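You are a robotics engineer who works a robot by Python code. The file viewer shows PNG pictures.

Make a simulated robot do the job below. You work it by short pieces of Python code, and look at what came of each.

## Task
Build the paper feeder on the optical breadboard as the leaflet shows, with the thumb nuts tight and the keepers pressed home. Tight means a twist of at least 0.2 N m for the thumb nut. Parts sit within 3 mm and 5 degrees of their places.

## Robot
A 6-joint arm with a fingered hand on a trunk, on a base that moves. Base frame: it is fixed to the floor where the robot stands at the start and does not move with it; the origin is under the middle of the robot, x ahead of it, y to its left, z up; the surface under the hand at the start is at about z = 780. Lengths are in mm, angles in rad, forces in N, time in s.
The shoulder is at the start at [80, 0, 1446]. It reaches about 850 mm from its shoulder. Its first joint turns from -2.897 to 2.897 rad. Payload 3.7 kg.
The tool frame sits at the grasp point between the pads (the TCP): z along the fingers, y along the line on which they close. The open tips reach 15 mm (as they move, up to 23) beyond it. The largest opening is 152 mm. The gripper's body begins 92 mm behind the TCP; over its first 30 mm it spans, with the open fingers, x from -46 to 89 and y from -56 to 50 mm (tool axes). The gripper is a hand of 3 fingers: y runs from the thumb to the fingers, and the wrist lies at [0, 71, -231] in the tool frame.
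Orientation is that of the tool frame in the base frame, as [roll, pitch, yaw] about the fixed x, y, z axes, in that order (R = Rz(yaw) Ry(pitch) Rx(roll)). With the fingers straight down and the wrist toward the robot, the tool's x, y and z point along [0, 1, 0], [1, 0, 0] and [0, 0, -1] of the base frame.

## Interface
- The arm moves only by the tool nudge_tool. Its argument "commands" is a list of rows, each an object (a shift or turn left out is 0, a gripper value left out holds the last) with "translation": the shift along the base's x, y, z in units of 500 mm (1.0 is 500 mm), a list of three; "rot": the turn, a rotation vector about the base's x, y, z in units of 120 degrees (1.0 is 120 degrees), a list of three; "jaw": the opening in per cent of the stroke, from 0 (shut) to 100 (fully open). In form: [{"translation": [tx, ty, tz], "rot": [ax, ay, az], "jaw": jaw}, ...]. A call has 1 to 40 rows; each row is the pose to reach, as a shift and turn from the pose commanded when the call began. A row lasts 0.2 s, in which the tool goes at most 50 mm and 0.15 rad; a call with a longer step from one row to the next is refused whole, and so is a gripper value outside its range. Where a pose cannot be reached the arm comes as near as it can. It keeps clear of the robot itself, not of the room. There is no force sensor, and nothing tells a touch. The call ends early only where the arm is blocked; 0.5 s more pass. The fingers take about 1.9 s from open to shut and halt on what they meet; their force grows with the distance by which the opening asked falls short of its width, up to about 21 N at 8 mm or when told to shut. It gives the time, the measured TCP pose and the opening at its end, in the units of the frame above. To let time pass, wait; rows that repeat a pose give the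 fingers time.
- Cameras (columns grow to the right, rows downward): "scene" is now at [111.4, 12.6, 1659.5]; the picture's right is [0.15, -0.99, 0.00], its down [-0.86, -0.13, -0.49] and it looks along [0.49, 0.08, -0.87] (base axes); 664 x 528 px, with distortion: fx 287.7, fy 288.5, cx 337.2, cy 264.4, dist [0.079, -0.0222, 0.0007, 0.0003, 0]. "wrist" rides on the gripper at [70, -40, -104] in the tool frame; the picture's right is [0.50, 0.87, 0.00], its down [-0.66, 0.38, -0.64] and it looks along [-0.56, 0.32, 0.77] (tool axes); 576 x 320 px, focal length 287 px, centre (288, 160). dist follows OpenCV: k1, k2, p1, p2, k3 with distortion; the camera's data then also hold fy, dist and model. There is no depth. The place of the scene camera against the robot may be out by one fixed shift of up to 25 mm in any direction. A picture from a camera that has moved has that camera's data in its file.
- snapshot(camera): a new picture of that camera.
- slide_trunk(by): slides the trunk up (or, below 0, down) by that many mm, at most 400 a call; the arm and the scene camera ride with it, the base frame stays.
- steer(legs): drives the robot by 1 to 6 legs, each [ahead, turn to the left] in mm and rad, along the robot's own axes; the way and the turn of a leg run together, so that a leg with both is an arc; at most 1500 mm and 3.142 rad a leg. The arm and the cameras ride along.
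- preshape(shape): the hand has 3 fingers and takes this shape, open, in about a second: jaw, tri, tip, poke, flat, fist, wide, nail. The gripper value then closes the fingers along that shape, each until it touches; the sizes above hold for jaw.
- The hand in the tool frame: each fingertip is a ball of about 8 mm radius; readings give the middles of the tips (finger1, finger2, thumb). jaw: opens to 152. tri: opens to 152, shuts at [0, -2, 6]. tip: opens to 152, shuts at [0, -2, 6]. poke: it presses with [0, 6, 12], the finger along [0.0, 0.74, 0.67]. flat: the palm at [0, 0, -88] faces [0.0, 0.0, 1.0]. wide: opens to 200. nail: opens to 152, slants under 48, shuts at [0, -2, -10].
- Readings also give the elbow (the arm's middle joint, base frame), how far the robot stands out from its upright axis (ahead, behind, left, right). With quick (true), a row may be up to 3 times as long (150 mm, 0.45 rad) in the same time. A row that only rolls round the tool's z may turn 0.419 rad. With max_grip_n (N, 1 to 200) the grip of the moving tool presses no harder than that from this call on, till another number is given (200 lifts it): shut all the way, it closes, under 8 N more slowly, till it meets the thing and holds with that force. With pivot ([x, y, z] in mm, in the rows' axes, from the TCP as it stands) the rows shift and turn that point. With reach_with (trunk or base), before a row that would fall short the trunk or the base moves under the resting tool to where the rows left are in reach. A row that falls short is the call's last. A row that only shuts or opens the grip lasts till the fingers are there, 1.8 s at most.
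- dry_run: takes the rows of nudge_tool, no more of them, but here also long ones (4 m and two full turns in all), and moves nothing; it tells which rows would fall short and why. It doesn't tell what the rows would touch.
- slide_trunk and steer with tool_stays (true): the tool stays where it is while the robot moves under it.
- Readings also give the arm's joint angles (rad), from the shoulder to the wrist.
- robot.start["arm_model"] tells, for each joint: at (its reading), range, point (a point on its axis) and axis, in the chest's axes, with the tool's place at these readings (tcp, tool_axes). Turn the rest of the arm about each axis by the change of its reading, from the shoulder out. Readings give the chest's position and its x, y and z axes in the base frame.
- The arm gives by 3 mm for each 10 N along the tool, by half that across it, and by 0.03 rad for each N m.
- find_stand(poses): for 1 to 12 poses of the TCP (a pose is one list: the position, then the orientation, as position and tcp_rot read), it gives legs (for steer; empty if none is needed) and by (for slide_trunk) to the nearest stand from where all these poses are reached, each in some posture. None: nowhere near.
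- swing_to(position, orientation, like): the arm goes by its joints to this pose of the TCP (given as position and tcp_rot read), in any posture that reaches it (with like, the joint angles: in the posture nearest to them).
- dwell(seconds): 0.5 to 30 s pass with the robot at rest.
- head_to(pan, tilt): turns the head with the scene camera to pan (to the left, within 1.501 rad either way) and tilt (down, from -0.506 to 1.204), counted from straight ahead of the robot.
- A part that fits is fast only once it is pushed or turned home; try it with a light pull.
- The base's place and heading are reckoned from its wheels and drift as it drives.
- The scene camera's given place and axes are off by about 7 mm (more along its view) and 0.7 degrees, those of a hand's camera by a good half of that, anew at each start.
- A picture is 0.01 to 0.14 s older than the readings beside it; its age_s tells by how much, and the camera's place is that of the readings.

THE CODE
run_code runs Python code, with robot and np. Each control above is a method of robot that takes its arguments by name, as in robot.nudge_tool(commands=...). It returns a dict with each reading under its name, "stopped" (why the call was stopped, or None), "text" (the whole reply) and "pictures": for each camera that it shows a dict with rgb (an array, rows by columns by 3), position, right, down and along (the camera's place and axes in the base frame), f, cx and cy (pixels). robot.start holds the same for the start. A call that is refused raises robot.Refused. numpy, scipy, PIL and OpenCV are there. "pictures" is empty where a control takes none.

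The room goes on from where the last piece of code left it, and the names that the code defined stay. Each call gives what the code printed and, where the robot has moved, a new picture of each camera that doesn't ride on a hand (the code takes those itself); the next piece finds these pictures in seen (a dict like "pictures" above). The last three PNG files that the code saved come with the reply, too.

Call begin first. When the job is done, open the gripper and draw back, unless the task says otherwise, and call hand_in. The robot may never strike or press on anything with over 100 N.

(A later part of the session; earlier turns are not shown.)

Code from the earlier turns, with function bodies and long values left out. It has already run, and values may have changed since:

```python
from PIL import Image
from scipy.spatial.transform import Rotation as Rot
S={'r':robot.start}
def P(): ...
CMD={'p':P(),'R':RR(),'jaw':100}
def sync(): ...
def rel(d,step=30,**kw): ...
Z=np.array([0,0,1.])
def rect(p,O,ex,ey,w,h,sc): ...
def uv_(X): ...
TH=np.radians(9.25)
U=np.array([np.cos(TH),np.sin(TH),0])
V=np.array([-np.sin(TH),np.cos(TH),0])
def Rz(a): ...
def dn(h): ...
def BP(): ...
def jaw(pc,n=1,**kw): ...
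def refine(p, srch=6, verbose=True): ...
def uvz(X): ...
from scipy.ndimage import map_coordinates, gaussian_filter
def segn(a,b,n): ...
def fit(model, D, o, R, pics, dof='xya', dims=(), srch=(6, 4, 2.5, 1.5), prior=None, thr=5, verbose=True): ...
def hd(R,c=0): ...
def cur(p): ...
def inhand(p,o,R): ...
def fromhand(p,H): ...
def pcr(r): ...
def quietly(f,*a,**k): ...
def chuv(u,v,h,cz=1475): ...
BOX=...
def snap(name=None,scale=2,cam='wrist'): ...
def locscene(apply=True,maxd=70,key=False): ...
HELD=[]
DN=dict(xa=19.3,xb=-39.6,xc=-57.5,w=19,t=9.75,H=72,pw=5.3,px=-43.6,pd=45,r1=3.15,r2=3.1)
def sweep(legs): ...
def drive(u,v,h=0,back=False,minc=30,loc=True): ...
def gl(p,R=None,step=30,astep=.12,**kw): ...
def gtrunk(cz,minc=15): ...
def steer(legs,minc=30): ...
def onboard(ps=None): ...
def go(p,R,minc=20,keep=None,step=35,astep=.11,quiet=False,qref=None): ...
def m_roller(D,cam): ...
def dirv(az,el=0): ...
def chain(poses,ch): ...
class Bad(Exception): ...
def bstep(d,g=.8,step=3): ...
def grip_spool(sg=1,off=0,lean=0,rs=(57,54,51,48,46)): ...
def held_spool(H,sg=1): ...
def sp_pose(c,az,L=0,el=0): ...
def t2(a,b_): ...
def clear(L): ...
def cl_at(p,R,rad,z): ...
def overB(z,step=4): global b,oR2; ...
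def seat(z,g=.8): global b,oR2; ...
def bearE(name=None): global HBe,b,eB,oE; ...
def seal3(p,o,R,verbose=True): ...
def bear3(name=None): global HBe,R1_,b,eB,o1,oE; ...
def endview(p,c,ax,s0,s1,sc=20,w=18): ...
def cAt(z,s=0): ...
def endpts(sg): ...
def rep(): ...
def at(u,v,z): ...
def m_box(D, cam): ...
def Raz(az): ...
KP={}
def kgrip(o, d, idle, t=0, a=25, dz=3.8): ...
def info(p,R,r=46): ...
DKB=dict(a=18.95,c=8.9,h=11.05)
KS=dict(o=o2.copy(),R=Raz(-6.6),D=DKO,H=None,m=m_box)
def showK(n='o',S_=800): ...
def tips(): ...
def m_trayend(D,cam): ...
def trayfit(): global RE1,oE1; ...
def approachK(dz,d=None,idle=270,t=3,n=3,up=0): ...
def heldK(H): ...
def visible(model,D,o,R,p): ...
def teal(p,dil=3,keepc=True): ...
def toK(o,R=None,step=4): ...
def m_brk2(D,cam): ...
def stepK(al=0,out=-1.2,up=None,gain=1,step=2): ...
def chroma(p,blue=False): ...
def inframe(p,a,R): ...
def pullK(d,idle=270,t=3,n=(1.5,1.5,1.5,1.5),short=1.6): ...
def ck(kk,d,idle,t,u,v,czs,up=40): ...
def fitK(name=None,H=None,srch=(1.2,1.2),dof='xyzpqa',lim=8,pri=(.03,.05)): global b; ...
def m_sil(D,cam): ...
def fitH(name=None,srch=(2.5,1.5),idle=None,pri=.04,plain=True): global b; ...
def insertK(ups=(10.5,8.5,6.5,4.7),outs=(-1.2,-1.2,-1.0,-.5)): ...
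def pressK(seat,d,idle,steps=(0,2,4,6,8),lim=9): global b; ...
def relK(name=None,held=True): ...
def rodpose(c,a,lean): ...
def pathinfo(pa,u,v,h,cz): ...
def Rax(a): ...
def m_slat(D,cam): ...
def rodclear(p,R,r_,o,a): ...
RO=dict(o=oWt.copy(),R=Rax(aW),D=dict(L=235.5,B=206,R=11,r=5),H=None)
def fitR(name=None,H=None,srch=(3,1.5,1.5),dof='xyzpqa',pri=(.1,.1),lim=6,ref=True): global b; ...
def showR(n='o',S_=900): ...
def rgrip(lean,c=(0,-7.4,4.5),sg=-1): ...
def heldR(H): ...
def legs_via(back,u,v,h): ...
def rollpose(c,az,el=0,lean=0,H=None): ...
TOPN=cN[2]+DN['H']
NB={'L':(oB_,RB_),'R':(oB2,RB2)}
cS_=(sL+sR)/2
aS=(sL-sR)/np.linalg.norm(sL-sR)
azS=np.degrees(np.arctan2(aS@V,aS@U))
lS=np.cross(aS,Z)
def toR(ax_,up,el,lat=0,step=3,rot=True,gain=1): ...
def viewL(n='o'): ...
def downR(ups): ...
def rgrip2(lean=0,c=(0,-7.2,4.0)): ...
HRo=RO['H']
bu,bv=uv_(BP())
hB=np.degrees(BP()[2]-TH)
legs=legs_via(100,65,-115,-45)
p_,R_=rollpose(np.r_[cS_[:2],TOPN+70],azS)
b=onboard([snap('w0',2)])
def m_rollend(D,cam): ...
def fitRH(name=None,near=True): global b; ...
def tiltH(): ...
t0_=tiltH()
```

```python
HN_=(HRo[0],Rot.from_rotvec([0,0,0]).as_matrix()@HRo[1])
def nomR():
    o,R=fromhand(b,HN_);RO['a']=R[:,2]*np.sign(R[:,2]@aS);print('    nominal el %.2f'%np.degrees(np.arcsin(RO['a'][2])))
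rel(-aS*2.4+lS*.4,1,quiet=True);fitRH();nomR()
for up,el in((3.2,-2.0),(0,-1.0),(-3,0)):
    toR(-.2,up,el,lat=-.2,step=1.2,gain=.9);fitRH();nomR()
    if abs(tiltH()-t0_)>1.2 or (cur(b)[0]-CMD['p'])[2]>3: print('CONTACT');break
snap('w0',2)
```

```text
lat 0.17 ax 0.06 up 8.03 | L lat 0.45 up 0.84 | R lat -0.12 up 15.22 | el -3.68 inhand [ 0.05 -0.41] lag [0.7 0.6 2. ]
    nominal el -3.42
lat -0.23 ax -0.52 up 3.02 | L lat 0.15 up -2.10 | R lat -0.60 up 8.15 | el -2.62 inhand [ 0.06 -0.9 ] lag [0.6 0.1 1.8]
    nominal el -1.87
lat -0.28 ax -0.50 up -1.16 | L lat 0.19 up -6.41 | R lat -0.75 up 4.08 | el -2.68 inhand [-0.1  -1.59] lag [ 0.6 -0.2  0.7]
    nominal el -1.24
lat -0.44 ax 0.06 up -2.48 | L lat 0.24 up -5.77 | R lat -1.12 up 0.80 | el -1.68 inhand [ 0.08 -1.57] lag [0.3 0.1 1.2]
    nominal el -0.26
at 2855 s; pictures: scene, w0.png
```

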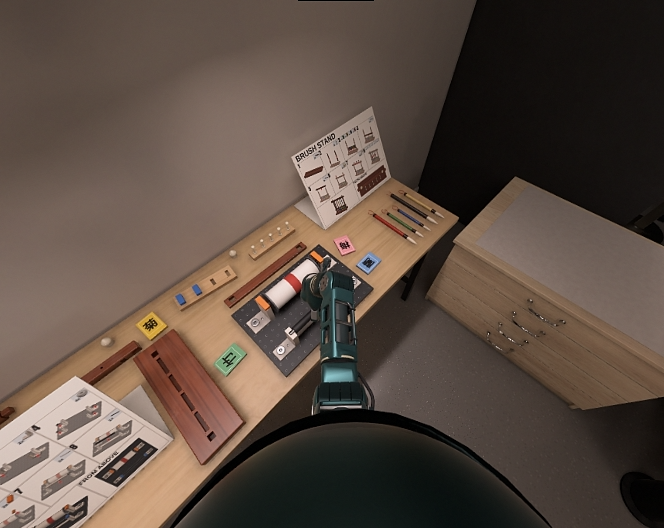

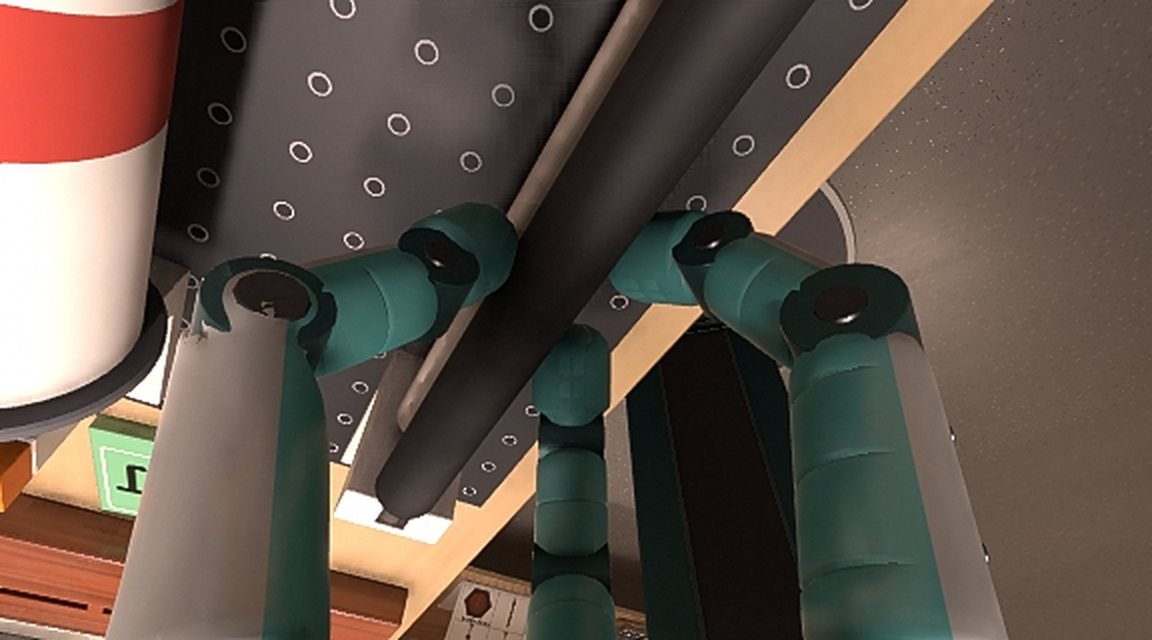

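```python
toR(-.1,-5.5,0,lat=0,step=1.2,rot=False,gain=.8);fitRH()
t1_=tiltH()
if t1_>-2.2:
    toR(-.1,-9,0,lat=0,step=1.2,gain=.9);fitRH()
snap('w0',2)
```

```text
lat -0.35 ax -0.53 up -4.78 | L lat 0.18 up -6.76 | R lat -0.89 up -2.80 | el -1.01 inhand [-0.01 -0.89] lag [ 0.1 -0.4  1.9]
lat -0.18 ax -0.23 up -9.01 | L lat 0.26 up -8.58 | R lat -0.61 up -9.43 | el 0.22 inhand [-0.04 -0.37] lag [-0.1 -0.4  1.9]
at 2857 s; pictures: scene, w0.png
```

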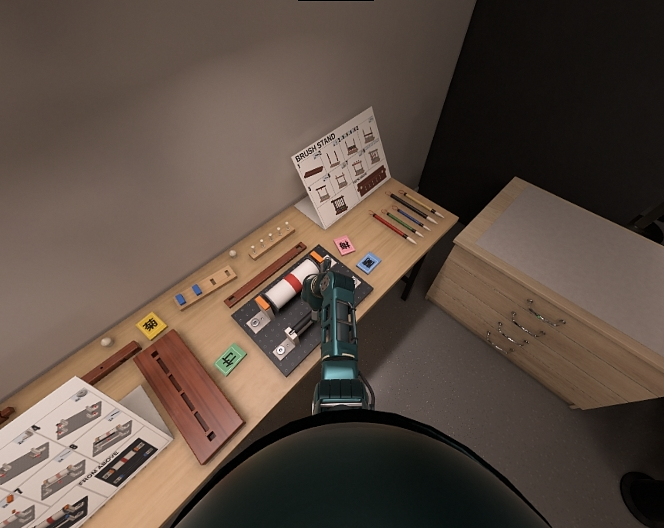

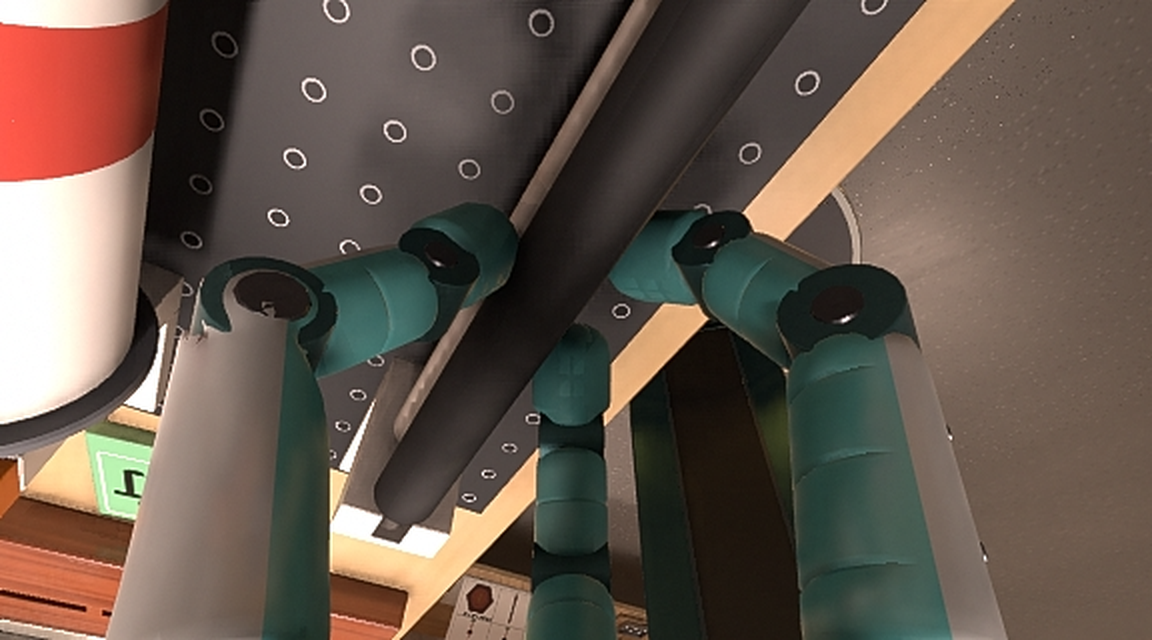

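```python
for up in(-12,-13.6,-15):
    toR(-.1,up,0,lat=0,step=1.2,rot=False,gain=.5);fitRH()
    if RO['e'][2]>up+.9: print('CONTACT');break
for r_ in(24,27,31): jaw(pcr(r_),2)
HELD.clear()
rel(Z*45,8,quiet=True);RV=[refine(snap('w0',2))]
rel(Z*25-aS*85,12,quiet=True);RV.append(refine(snap('w1',2)))
for p in RV: p['mask']=teal(p,3,False)
o,R,D=fit(m_roller,RO['D'],np.r_[cS_[:2],TOPN-13.5],Rax(-aS),RV,'xyzpqa',srch=(3,2,1.5),prior=np.array([.05]*6));print((o-cS_)@lS,(o-cS_)@aS,o[2]-cS_[2])
BOX['rollers']=(437,461,-520,-311,868)
```

```text
lat -0.07 ax -0.21 up -11.79 | L lat 0.21 up -12.41 | R lat -0.36 up -11.17 | el -0.32 inhand [-0.08 -1.32] lag [-0.  -0.5  2.1]
lat -0.18 ax 0.05 up -12.30 | L lat 0.15 up -12.67 | R lat -0.51 up -11.93 | el -0.19 inhand [-0.08 -1.11] lag [-0.2 -0.3  3.4]
CONTACT
rings 24 corr [ 0.16 -0.23 -0.18] [-0.9  0.2  2.6]
rings 31 corr [-0.92  0.78 -1.05] [-1.3 -0.2  2.2]
fit n [87, 120] med 0.1 uvz [ 448.26 -413.95  852.04] yaw 0.74 zax [ 0.173 -0.985 -0.004] {}
-0.9123956669400837 1.7534334948947183 53.43908785932172
at 2865 s; pictures: scene, w0.png, w1.png
```

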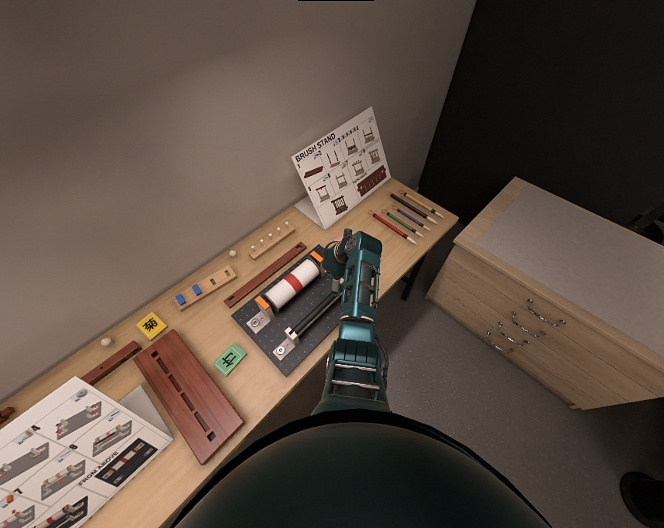

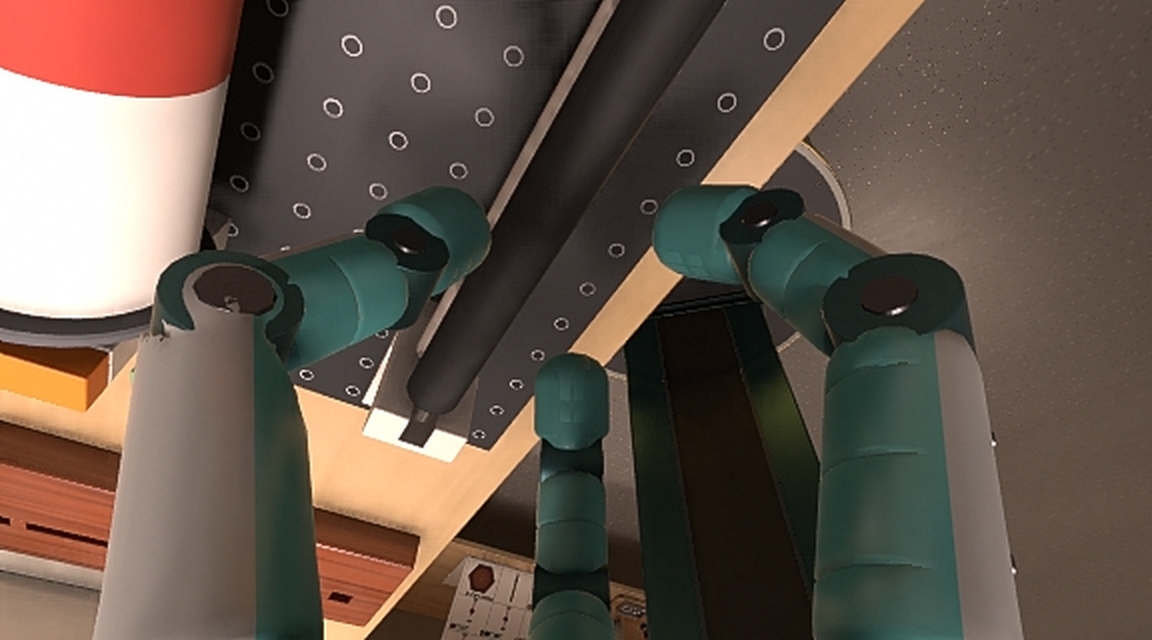

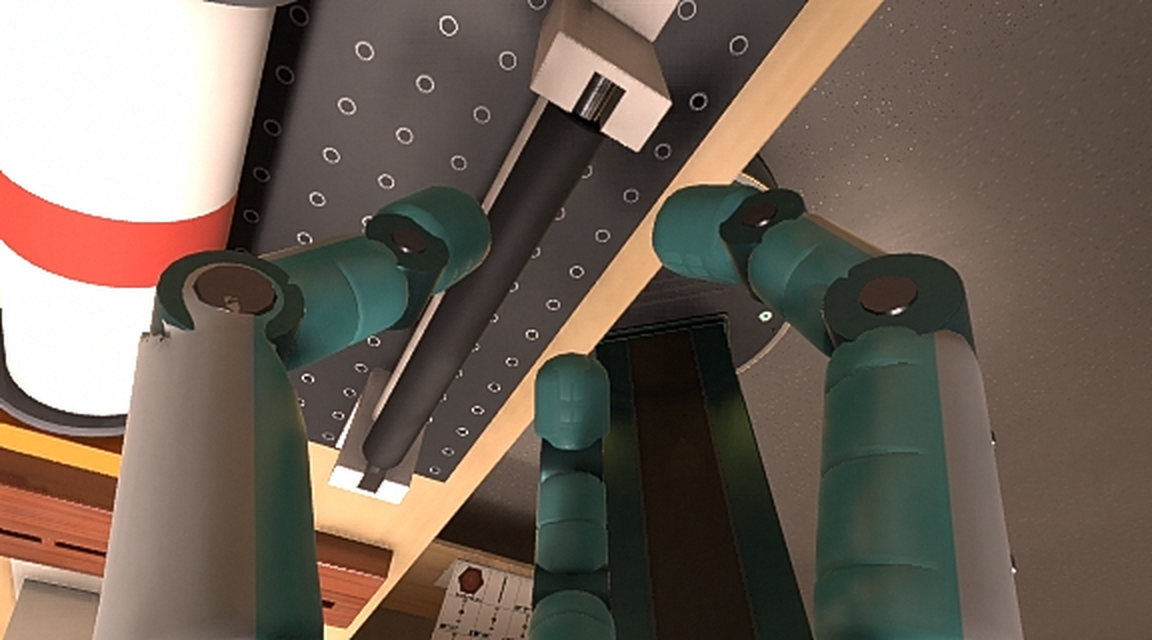

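```python
kNL=NB['L'][0]+NB['L'][1]@[-48.55,0,DN['H']+11.05];kNR=NB['R'][0]+NB['R'][1]@[-48.55,0,DN['H']+11.05]
b2,b1=KP['b2'][0],KP['b1'][0]
def ckb(kk,d,idle,t,u,v,czs,up=40):
    p_,R_=kgrip(kk,d,idle,t,18.95,1.9);best=(-1,None)
    for cz in czs:
        c=chain([(p_+Z*up,R_),(p_,R_)],chuv(u,v,0,cz))
        if c is not None and c[0]>best[0]: best=(round(float(c[0]),2),cz,round(float(c[1][0][6]),1))
    return best
czs=range(1340,1481,20)
for u,v in[(270,-200),(270,-120),(270,-60),(240,-120),(150,-400),(100,-400),(100,-550),(50,-480)]:
    print(u,v,'pick',ckb(b2,dirv(-96.6,0),270,3,u,v,czs),ckb(b1,dirv(-96.6,0),270,5,u,v,czs),'| R',ckb(kNR,-aS,270,3,u,v,czs),'L',ckb(kNL,-aS,270,5,u,v,czs))
```

```text
270 -200 pick (0.26, 1380, -1.4) (0.17, 1360, -1.3) | R (0.26, 1480, -2.7) L (0.38, 1480, -1.8)
270 -120 pick (0.35, 1380, -1.5) (0.3, 1380, -1.4) | R (0.18, 1480, -2.8) L (0.44, 1480, -2.3)
270 -60 pick (0.42, 1380, -1.6) (0.36, 1380, -1.5) | R (0.16, 1480, -2.8) L (0.46, 1480, -2.5)
240 -120 pick (0.31, 1340, -1.5) (0.25, 1340, -1.4) | R (0.28, 1480, -2.7) L (0.48, 1480, -2.2)
150 -400 pick (-1, None) (-1, None) | R (0.5, 1480, -1.9) L (-1, None)
100 -400 pick (-1, None) (-1, None) | R (0.46, 1480, -1.9) L (-1, None)
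100 -550 pick (-1, None) (-1, None) | R (0.1, 1480, -1.5) L (-1, None)
50 -480 pick (-1, None) (-1, None) | R (0.28, 1480, -1.7) L (-1, None)
at 2865 s; pictures: none, as the robot has not moved
```

```python
bu,bv=uv_(BP());hB=np.degrees(BP()[2]-TH)
assert gl(at(bu,bv,1000)+dirv(hB,0)*435,dn(hB-135),25,.1,minc=20,quiet=True)
r=drive(255,-120,0);assert r
r=go(at(690,-250,980),dn(-140),25);assert r
b=onboard([snap('w0',2)]);sync();print(uv_(BP()))
```

```text
{}  loc: inl 162 / 566 vspan -1028.0 351.0 shift [-6.3 -1.8] turn -0.04
base [ 248. -124.] 0.6
t2873 uvz [ 691.1 -246.8  977.8] h -140.0 w 45.0 m 0.38 cz 1477  
board shift [-4.8 -0.7 -0. ] -0.06 rings [36] med 0.04
[ 252.902 -123.792]
at 2873 s; pictures: scene, w0.png
```

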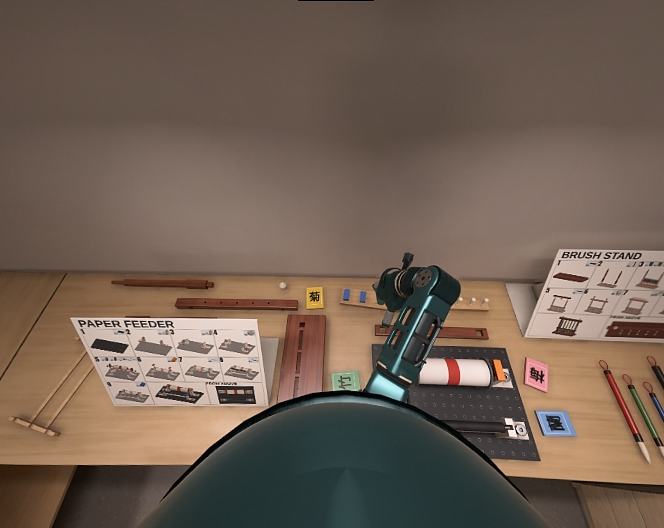

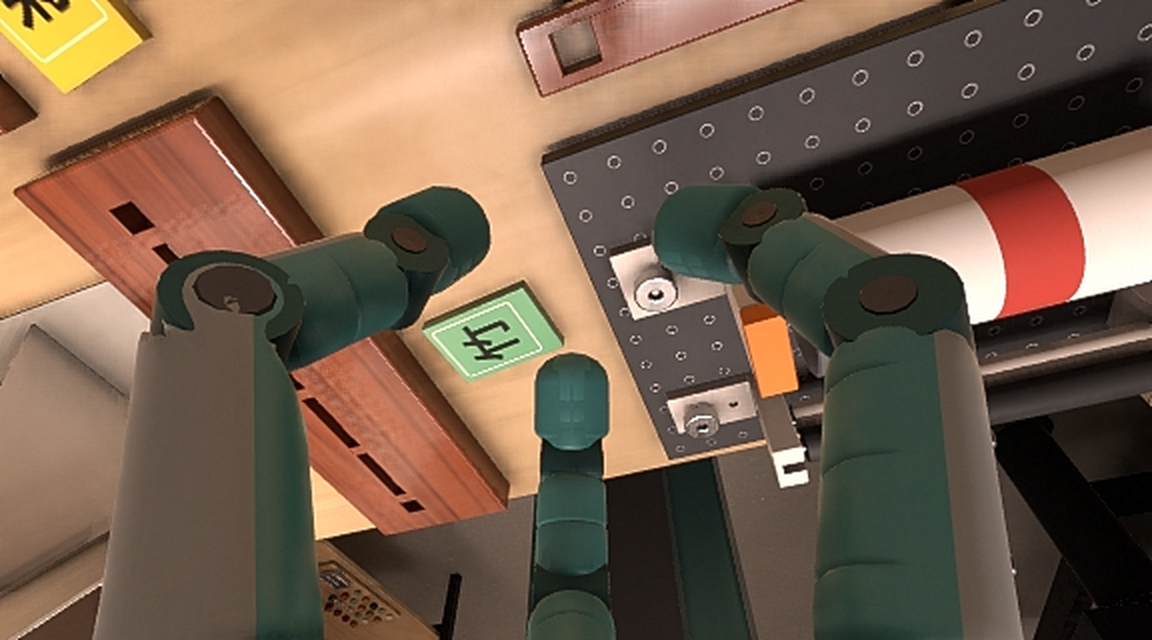

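```python
r=go(at(720,-220,1010),dn(115),25);assert r
assert gtrunk(1365)
jaw(pcr(38),2)
KS.update(o=b2.copy(),R=Raz(-6.6),D=DKB,idle=270)
pK,RK_=kgrip(b2,dirv(-96.6,0),270,3,18.95,1.9)
r=go(pK+Z*40,RK_,20);assert r;fitK('w0',dof='xyza');showK()
```

```text
t2882 uvz [ 720.7 -224.  1010.4] h 115.1 w 45.0 m 0.38 cz 1477  
t2884 uvz [ 721.1 -223.8  899.9] h 114.9 w 45.0 m 0.38 cz 1368  
t2886 uvz [ 815.3 -203.9  852.1] h 83.6 w 58.4 m 0.35 cz 1368  
keeper [ 816.84 -189.36  807.81] yaw -6.43 tiltU 0.00 tiltV 0.00 inhand [-0.14 16.93 43.46] lag [0.5 0.2 0.1]
at 2886 s; pictures: scene, w0.png, o.png
```

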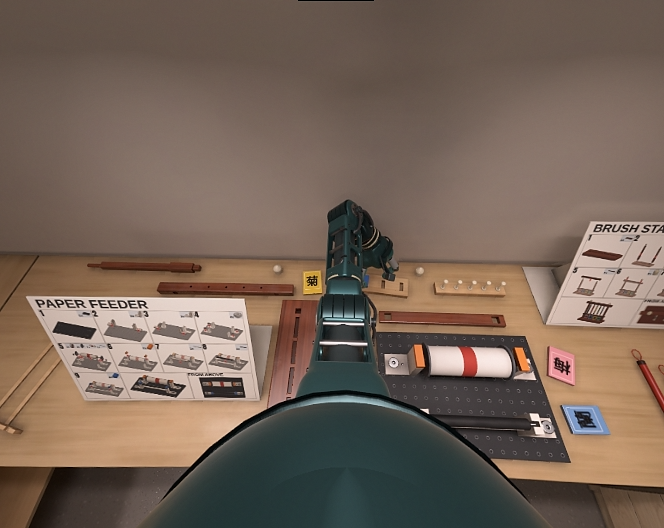

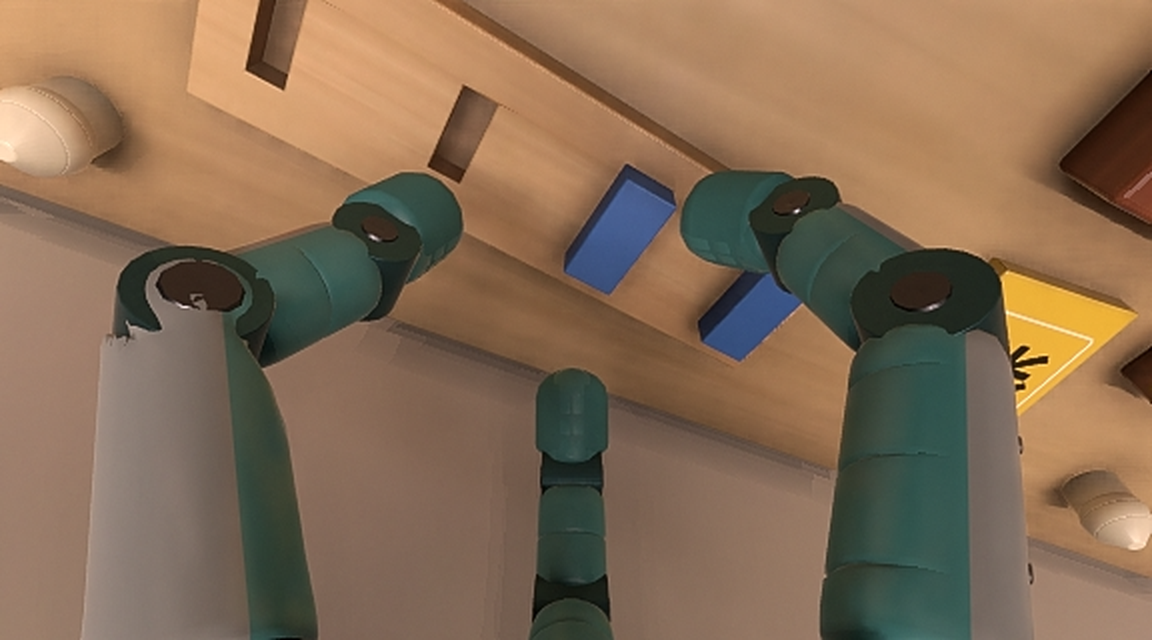

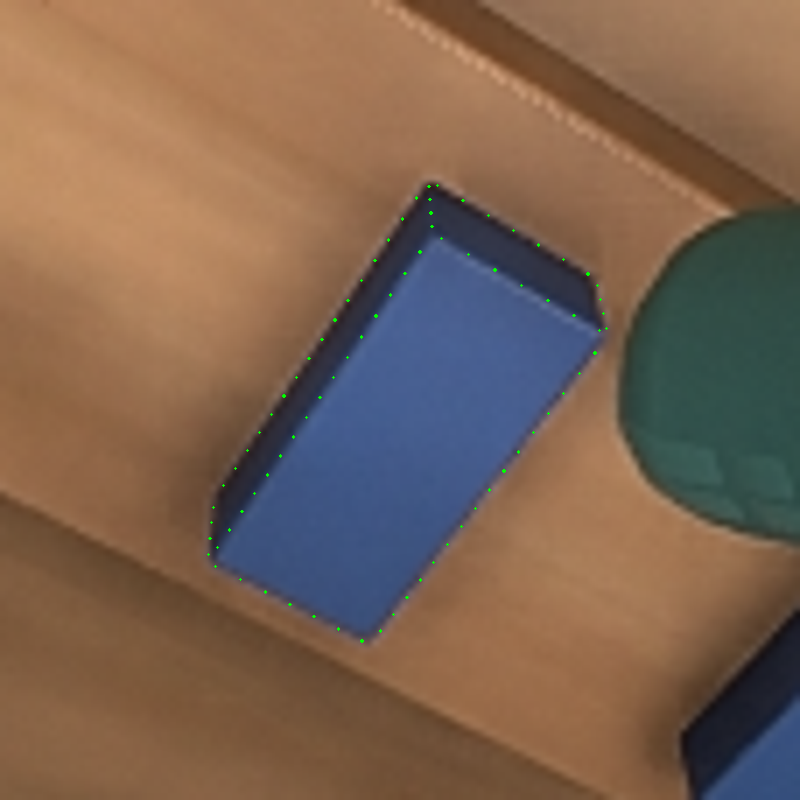

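```python
def m_traymid(D,cam):
    c,h=30.,13.8;E=[segn((-60,s*c,z),(50,s*c,z),30) for s in(1,-1) for z in(0,-h)]
    for x0 in D['xs']:
        E+=[segn((x0+s*5.4,-14.3,0),(x0+s*5.4,14.3,0),10) for s in(1,-1)]+[segn((x0-5.4,s*14.3,0),(x0+5.4,s*14.3,0),5) for s in(1,-1)]
    return E,[('box',(-200,-c,-h),(200,c,0))]
jaw(pcr(35.5),2)
approachK(1.9,n=1,up=14);approachK(1.9,n=1,up=3);approachK(2.0,n=4);bK0=b
print(np.round(S['r']['fingertips'],1).tolist());snap('w0',2);showK()
```

```text
keeper [ 817.67 -188.63  807.42] yaw -6.42 tiltU 0.00 tiltV 0.00 inhand [-0.22 15.85 17.72] lag [ 1.1  1.2 -0.7]
Traceback (most recent call last):
  File "code352", line 7, in <module>
    approachK(1.9,n=1,up=14);approachK(1.9,n=1,up=3);approachK(2.0,n=4);bK0=b
                             ~~~~~~~~~^^^^^^^^^^^^^^
  File "code286", line 14, in approachK
    corr(b,pK+Z*up,RK_,4,quiet=True);fitK(dof='xyza')
                                     ~~~~^^^^^^^^^^^^
  File "code308", line 8, in fitK
    if np.linalg.norm(o_-o)>lim: raise Bad('keeper fit jumped %s'%(o_-o))
                                 ^^^^^^^^^^^^^^^^^^^^^^^^^^^^^^^^^^^^^^^^
Bad: keeper fit jumped [ 16.152  13.486 -27.539]
at 2890 s; pictures: scene
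```

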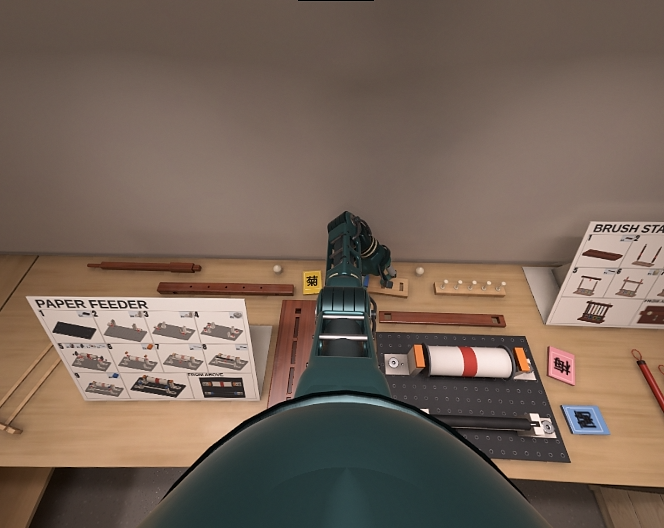

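```python
b=snap('w0',2);m=teal(b,2);q=chroma(b,True)
Image.fromarray(np.hstack([np.clip(q['g'][...,0]*2+60,0,255),q['g'][...,2]*6,m*255]).astype('u1')).save('o.png')
print(b['rgb'][140,312],b['rgb'][135,300],b['rgb'][110,335],b['rgb'][110,370],b['rgb'][200,286])
```

```text
[ 70  94 144] [42 32 36] [54 53 39] [42 48 37] [61 81 75]
at 2890 s; pictures: w0.png, o.png
```

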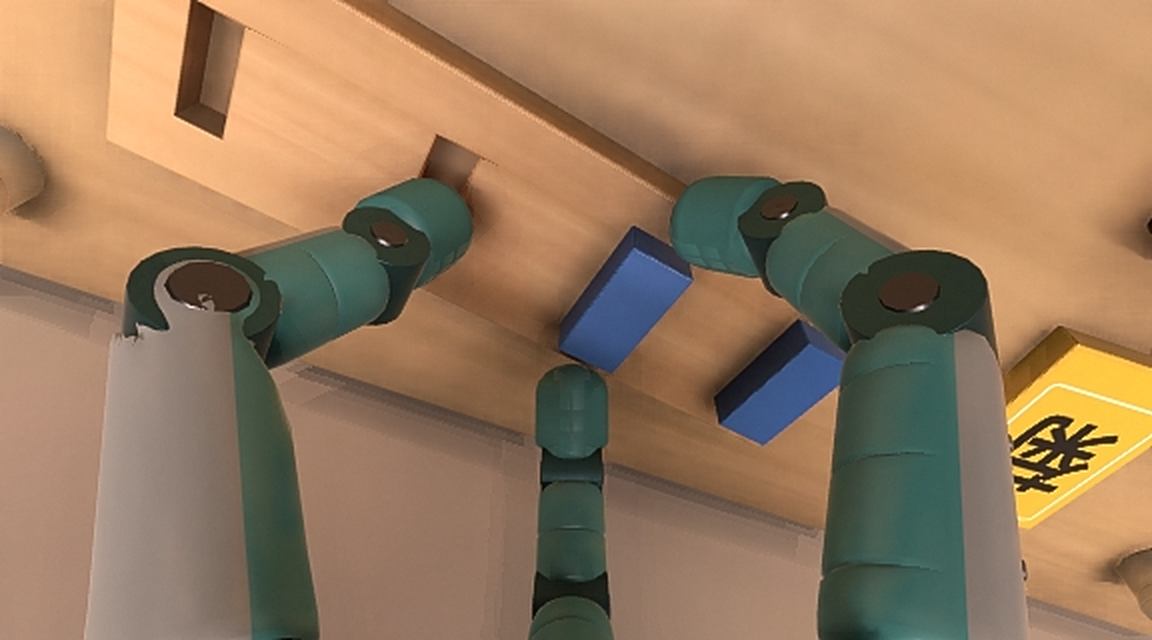

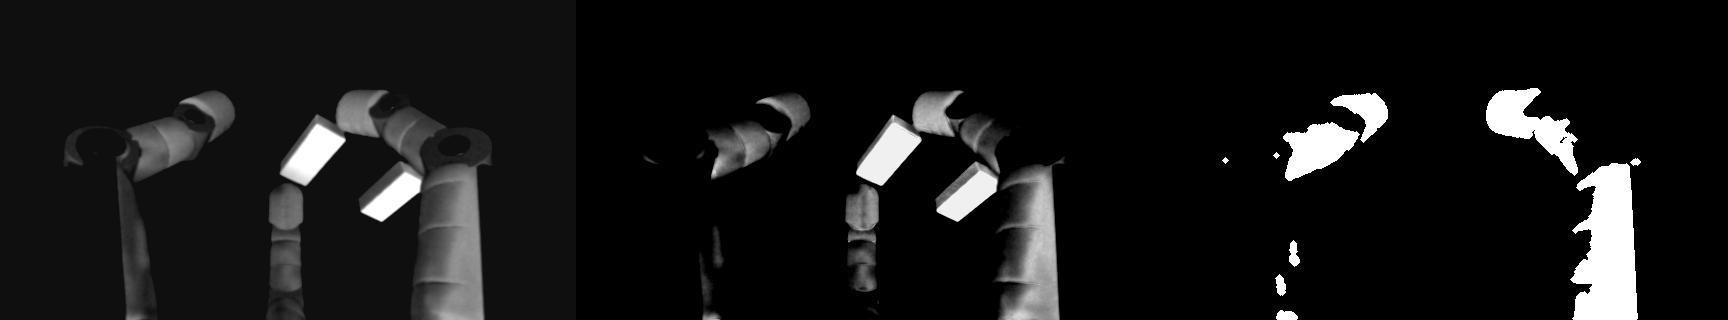

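```python
_chroma0=chroma
def chroma(p,blue=False):
    if not blue: return _chroma0(p,False)
    a=gaussian_filter(p['rgb'].astype('f4'),(.5,.5,0));c=np.clip(a[...,2]-a[...,1]-8,0,45)*3
    q=dict(p);q['g']=np.stack([c,c*0,c*0],-1);return q
def m_top(D,cam):
    a,c=D['a'],D['c'];return [segn((-a,s*c,0),(a,s*c,0),16) for s in(1,-1)]+[segn((s*a,-c,0),(s*a,c,0),9) for s in(1,-1)],[]
def fitK(name=None,H=None,dof='xyzpqa',lim=6,pri=(.03,.05),**kw):
    global b
    b=refine(snap(name),verbose=False);b['mask']=teal(b,2);blue=KS['D']['a']<20;q=chroma(b,blue);q['g'][...,1]=0
    o,R=(KS['o'],KS['R']) if H is None else fromhand(b,H)
    pr=np.array([pri[0]]*3+[pri[1]]*3)
    o_,R_,_=quietly(fit,m_top if blue else m_sil,KS['D'],o,R,[q],'xya' if blue else dof,srch=(9,6,3,1.5),prior=pr*3,thr=8)
    o_,R_,_=quietly(fit,KS['m'],KS['D'],o_,R_,[b],dof,srch=(2,1.5,1.2),prior=pr,thr=4)
    if np.linalg.norm(o_-o)>lim: raise Bad('keeper fit jumped %s'%(o_-o))
    KS['o'],KS['R']=o_,R_;KS['H']=inhand(b,o_,R_);z=R_[:,2]
    print('keeper',uvz(o_).round(2),'yaw %.2f tiltU %.2f tiltV %.2f'%(hd(R_),np.degrees(z@U),np.degrees(z@V)),'inhand',KS['H'][0].round(2),'lag',(uvz(cur(b)[0])-uvz(CMD['p'])).round(1))
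def fitH(name=None,idle=None,pri=.04):
    global b
    idle=KS.get('idle',270) if idle is None else idle;blue=KS['D']['a']<20
    b=refine(snap(name),verbose=False);b['mask']=teal(b);a,Rt=cur(b);A=Rz(np.radians(idle-270))
    q=inframe(chroma(b,blue),a,Rt@A);o=A.T@KS['H'][0];o[0]=0;R=A.T@KS['H'][1]
    o_,R_,_=quietly(fit,m_top if blue else KS['m'],KS['D'],o,R,[q],'yza' if blue else 'yzpqa',srch=(3.5,2,1.5),prior=np.array([pri]*6),thr=4)
    o_,R_,_=quietly(fit,KS['m'],KS['D'],o_,R_,[inframe(b,a,Rt@A)],'yzpqa',srch=(1.5,1.0),prior=np.array([pri]*6),thr=3)
    KS['H']=(A@o_,A@R_);KS['o'],KS['R']=fromhand(b,KS['H']);z=KS['R'][:,2]
    print('keeper',uvz(KS['o']).round(2),'yaw %.2f tiltU %.2f tiltV %.2f'%(hd(KS['R']),np.degrees(z@U),np.degrees(z@V)),'inhand',o_.round(2),'lag',(uvz(cur(b)[0])-uvz(CMD['p'])).round(1))
fitK(dof='xyza');approachK(2.0,n=4);bK0=b
print(np.round(S['r']['fingertips'],1).tolist());snap('w0',2);showK()
```

```text
keeper [ 816.54 -189.21  806.65] yaw -6.62 tiltU 0.00 tiltV 0.00 inhand [-0.66 16.13  6.67] lag [-0.7  0.2 -1.8]
keeper [ 816.7  -188.81  807.59] yaw -6.53 tiltU 0.00 tiltV 0.00 inhand [ 0.49 15.02  4.84] lag [-0.1  1.1 -0. ]
keeper [ 816.51 -189.68  807.5 ] yaw -6.43 tiltU 0.00 tiltV 0.00 inhand [-0.26 15.89  4.62] lag [-0.6 -0.2  0.5]
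keeper [ 816.62 -189.58  807.44] yaw -6.56 tiltU 0.00 tiltV 0.00 inhand [-0.43 15.79  4.48] lag [-0.9 -0.4  0.9]
keeper [ 817.13 -188.82  805.48] yaw -6.48 tiltU 0.00 tiltV 0.00 inhand [-0.12 15.33  4.37] lag [-0.5  0.5 -0.8]
[[31.2, 17.9, 5.6], [-30.3, 18.1, 5.4], [-0.2, -35.6, 6.5]]
at 2892 s; pictures: scene, w0.png, o.png
```

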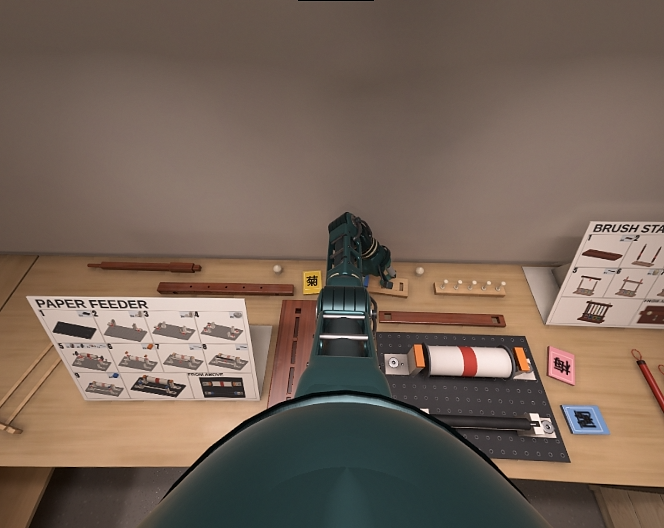

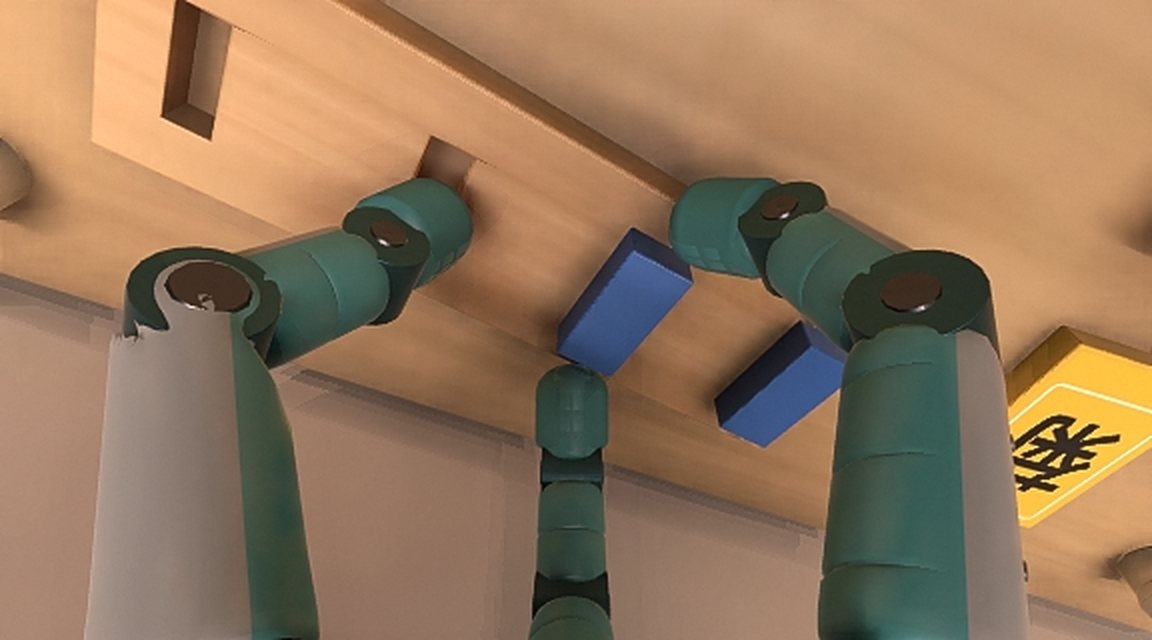

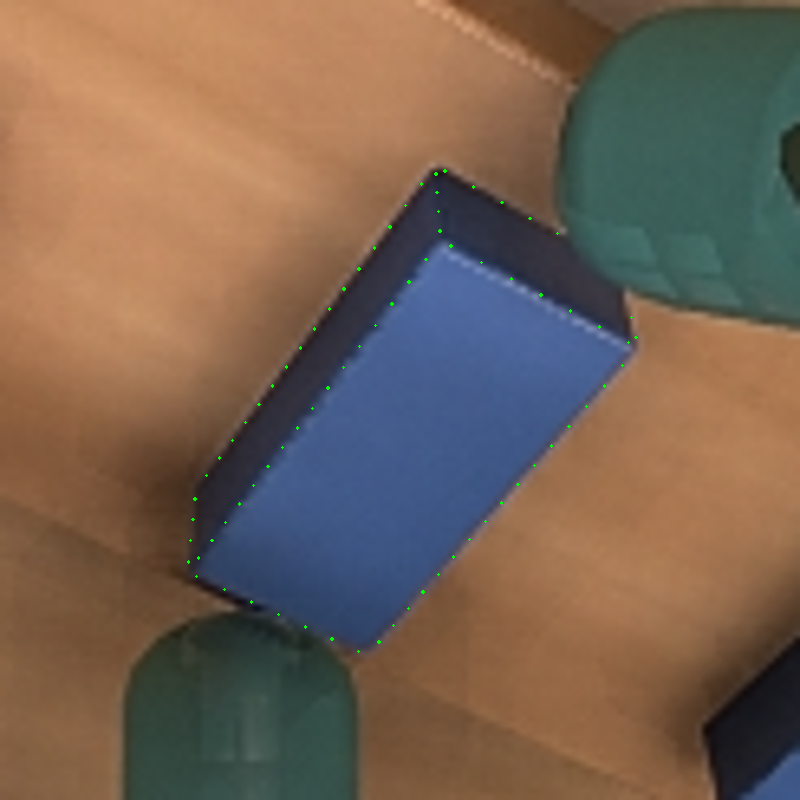

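```python
rel(Z*.7,1,quiet=True);fitK(dof='xyza')
rc=(18.95+8)/np.cos(np.pi/6);print(rc)
for r_ in(33.2,31.2,29.2): jaw(pcr(r_),2)
print(np.round(S['r']['fingertips'],1).tolist());fitH()
rel(Z*4,2,quiet=True);fitH('w0');showK()
```

```text
keeper [ 817.02 -188.87  805.61] yaw -6.51 tiltU 0.00 tiltV 0.00 inhand [ 0.2  15.07  4.25] lag [-0.2  0.7 -1.5]
31.119179509320826
[[26.2, 14.2, 6.0], [-26.1, 14.5, 6.0], [0.2, -29.0, 5.7]]
keeper [ 816.63 -190.05  807.75] yaw -6.07 tiltU 0.85 tiltV 0.23 inhand [ 0.   13.21  3.93] lag [-0.6  1.3  0.2]
keeper [ 817.97 -190.35  809.6 ] yaw -6.41 tiltU 0.61 tiltV 0.22 inhand [ 0.   13.47  4.41] lag [ 0.7  0.8 -1.4]
at 2896 s; pictures: scene, w0.png, o.png
```

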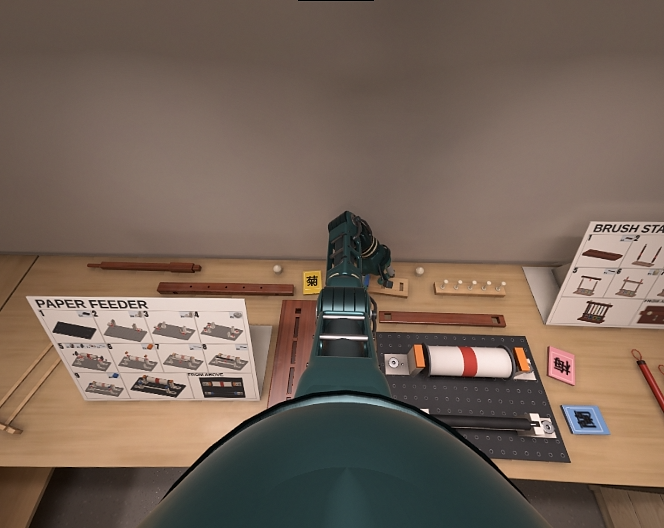

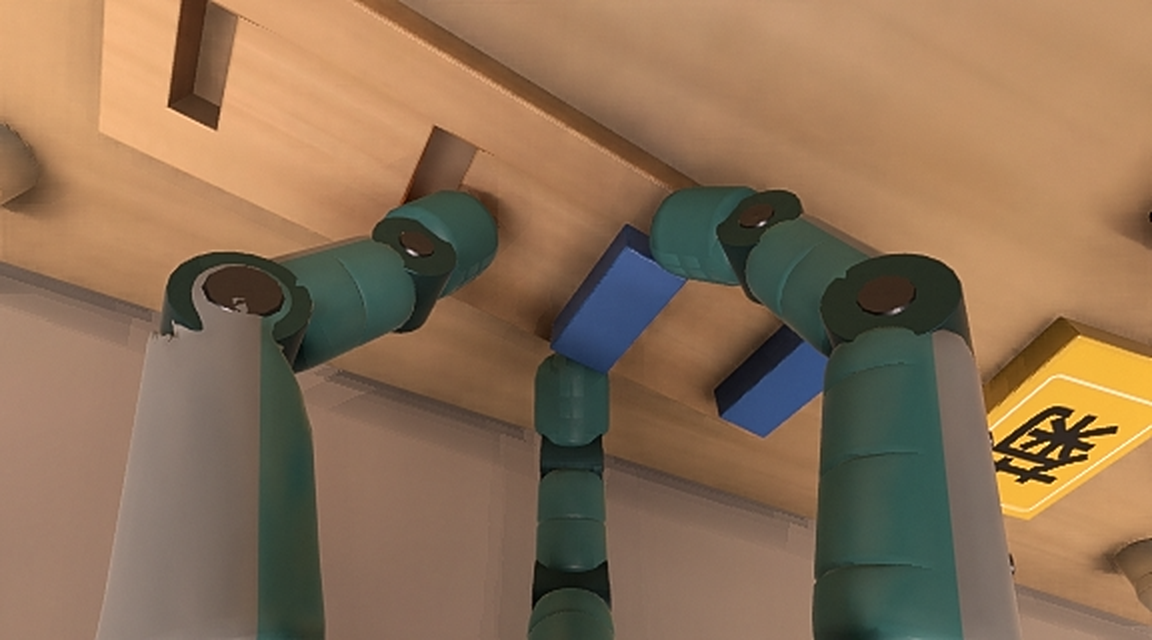

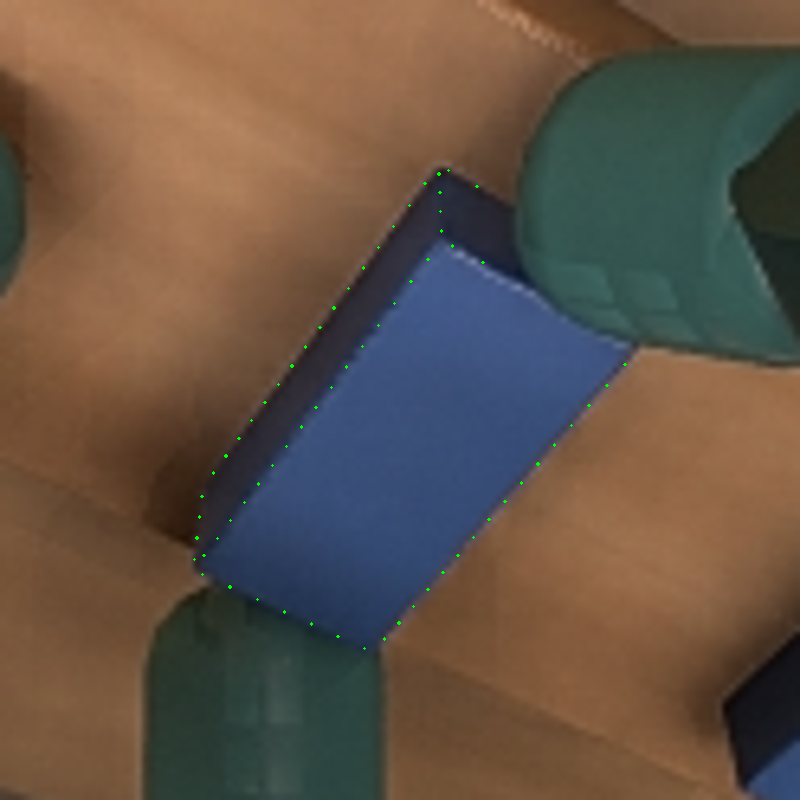

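```python
def marker(o):
    o_,R_,_=quietly(fit,m_top,DKB,o,Raz(-6.6),[chroma(b,True)],'xya',srch=(6,3,1.5),thr=8);print('    other keeper',uvz(o_).round(1))
marker(b1)
for dz in(3,4,8):
    rel(Z*dz,2,quiet=True);fitH();marker(b1)
rel(Z*14+V*8,4,quiet=True);robot.dwell(seconds=2);fitH('w0');marker(b1);showK()
cR_=np.r_[b2[:2],796.3];e1=dirv(83.4,0);e2=dirv(173.4,0)
Image.fromarray(rect(b,cR_-e1*20-e2*20,e1,e2,40,40,20)).save('o2.png')
```

```text
other keeper [ 822.2 -133.5  807.2]
keeper [ 817.61 -191.47  813.31] yaw -5.88 tiltU 0.37 tiltV -2.97 inhand [ 0.   13.12  4.72] lag [ 0.4  0.1 -0.4]
    other keeper [ 823.3 -133.   807.2]
keeper [ 817.66 -191.8   817.69] yaw -5.64 tiltU 0.80 tiltV -0.80 inhand [ 0.   12.97  4.15] lag [ 0.4 -0.1 -0.6]
    other keeper [ 823.9 -132.8  807.2]
keeper [ 817.71 -189.93  825.27] yaw -7.08 tiltU 0.40 tiltV -0.75 inhand [ 0.   13.46  5.09] lag [ 0.5  1.3 -0.1]
    other keeper [ 823.5 -133.   807.2]
keeper [ 817.72 -183.15  840.51] yaw -5.84 tiltU 1.23 tiltV -0.45 inhand [ 0.   13.03  4.21] lag [0.5 0.5 0.3]
    other keeper [ 824.2 -132.9  807.2]
at 2902 s; pictures: scene, w0.png, o.png, o2.png
```

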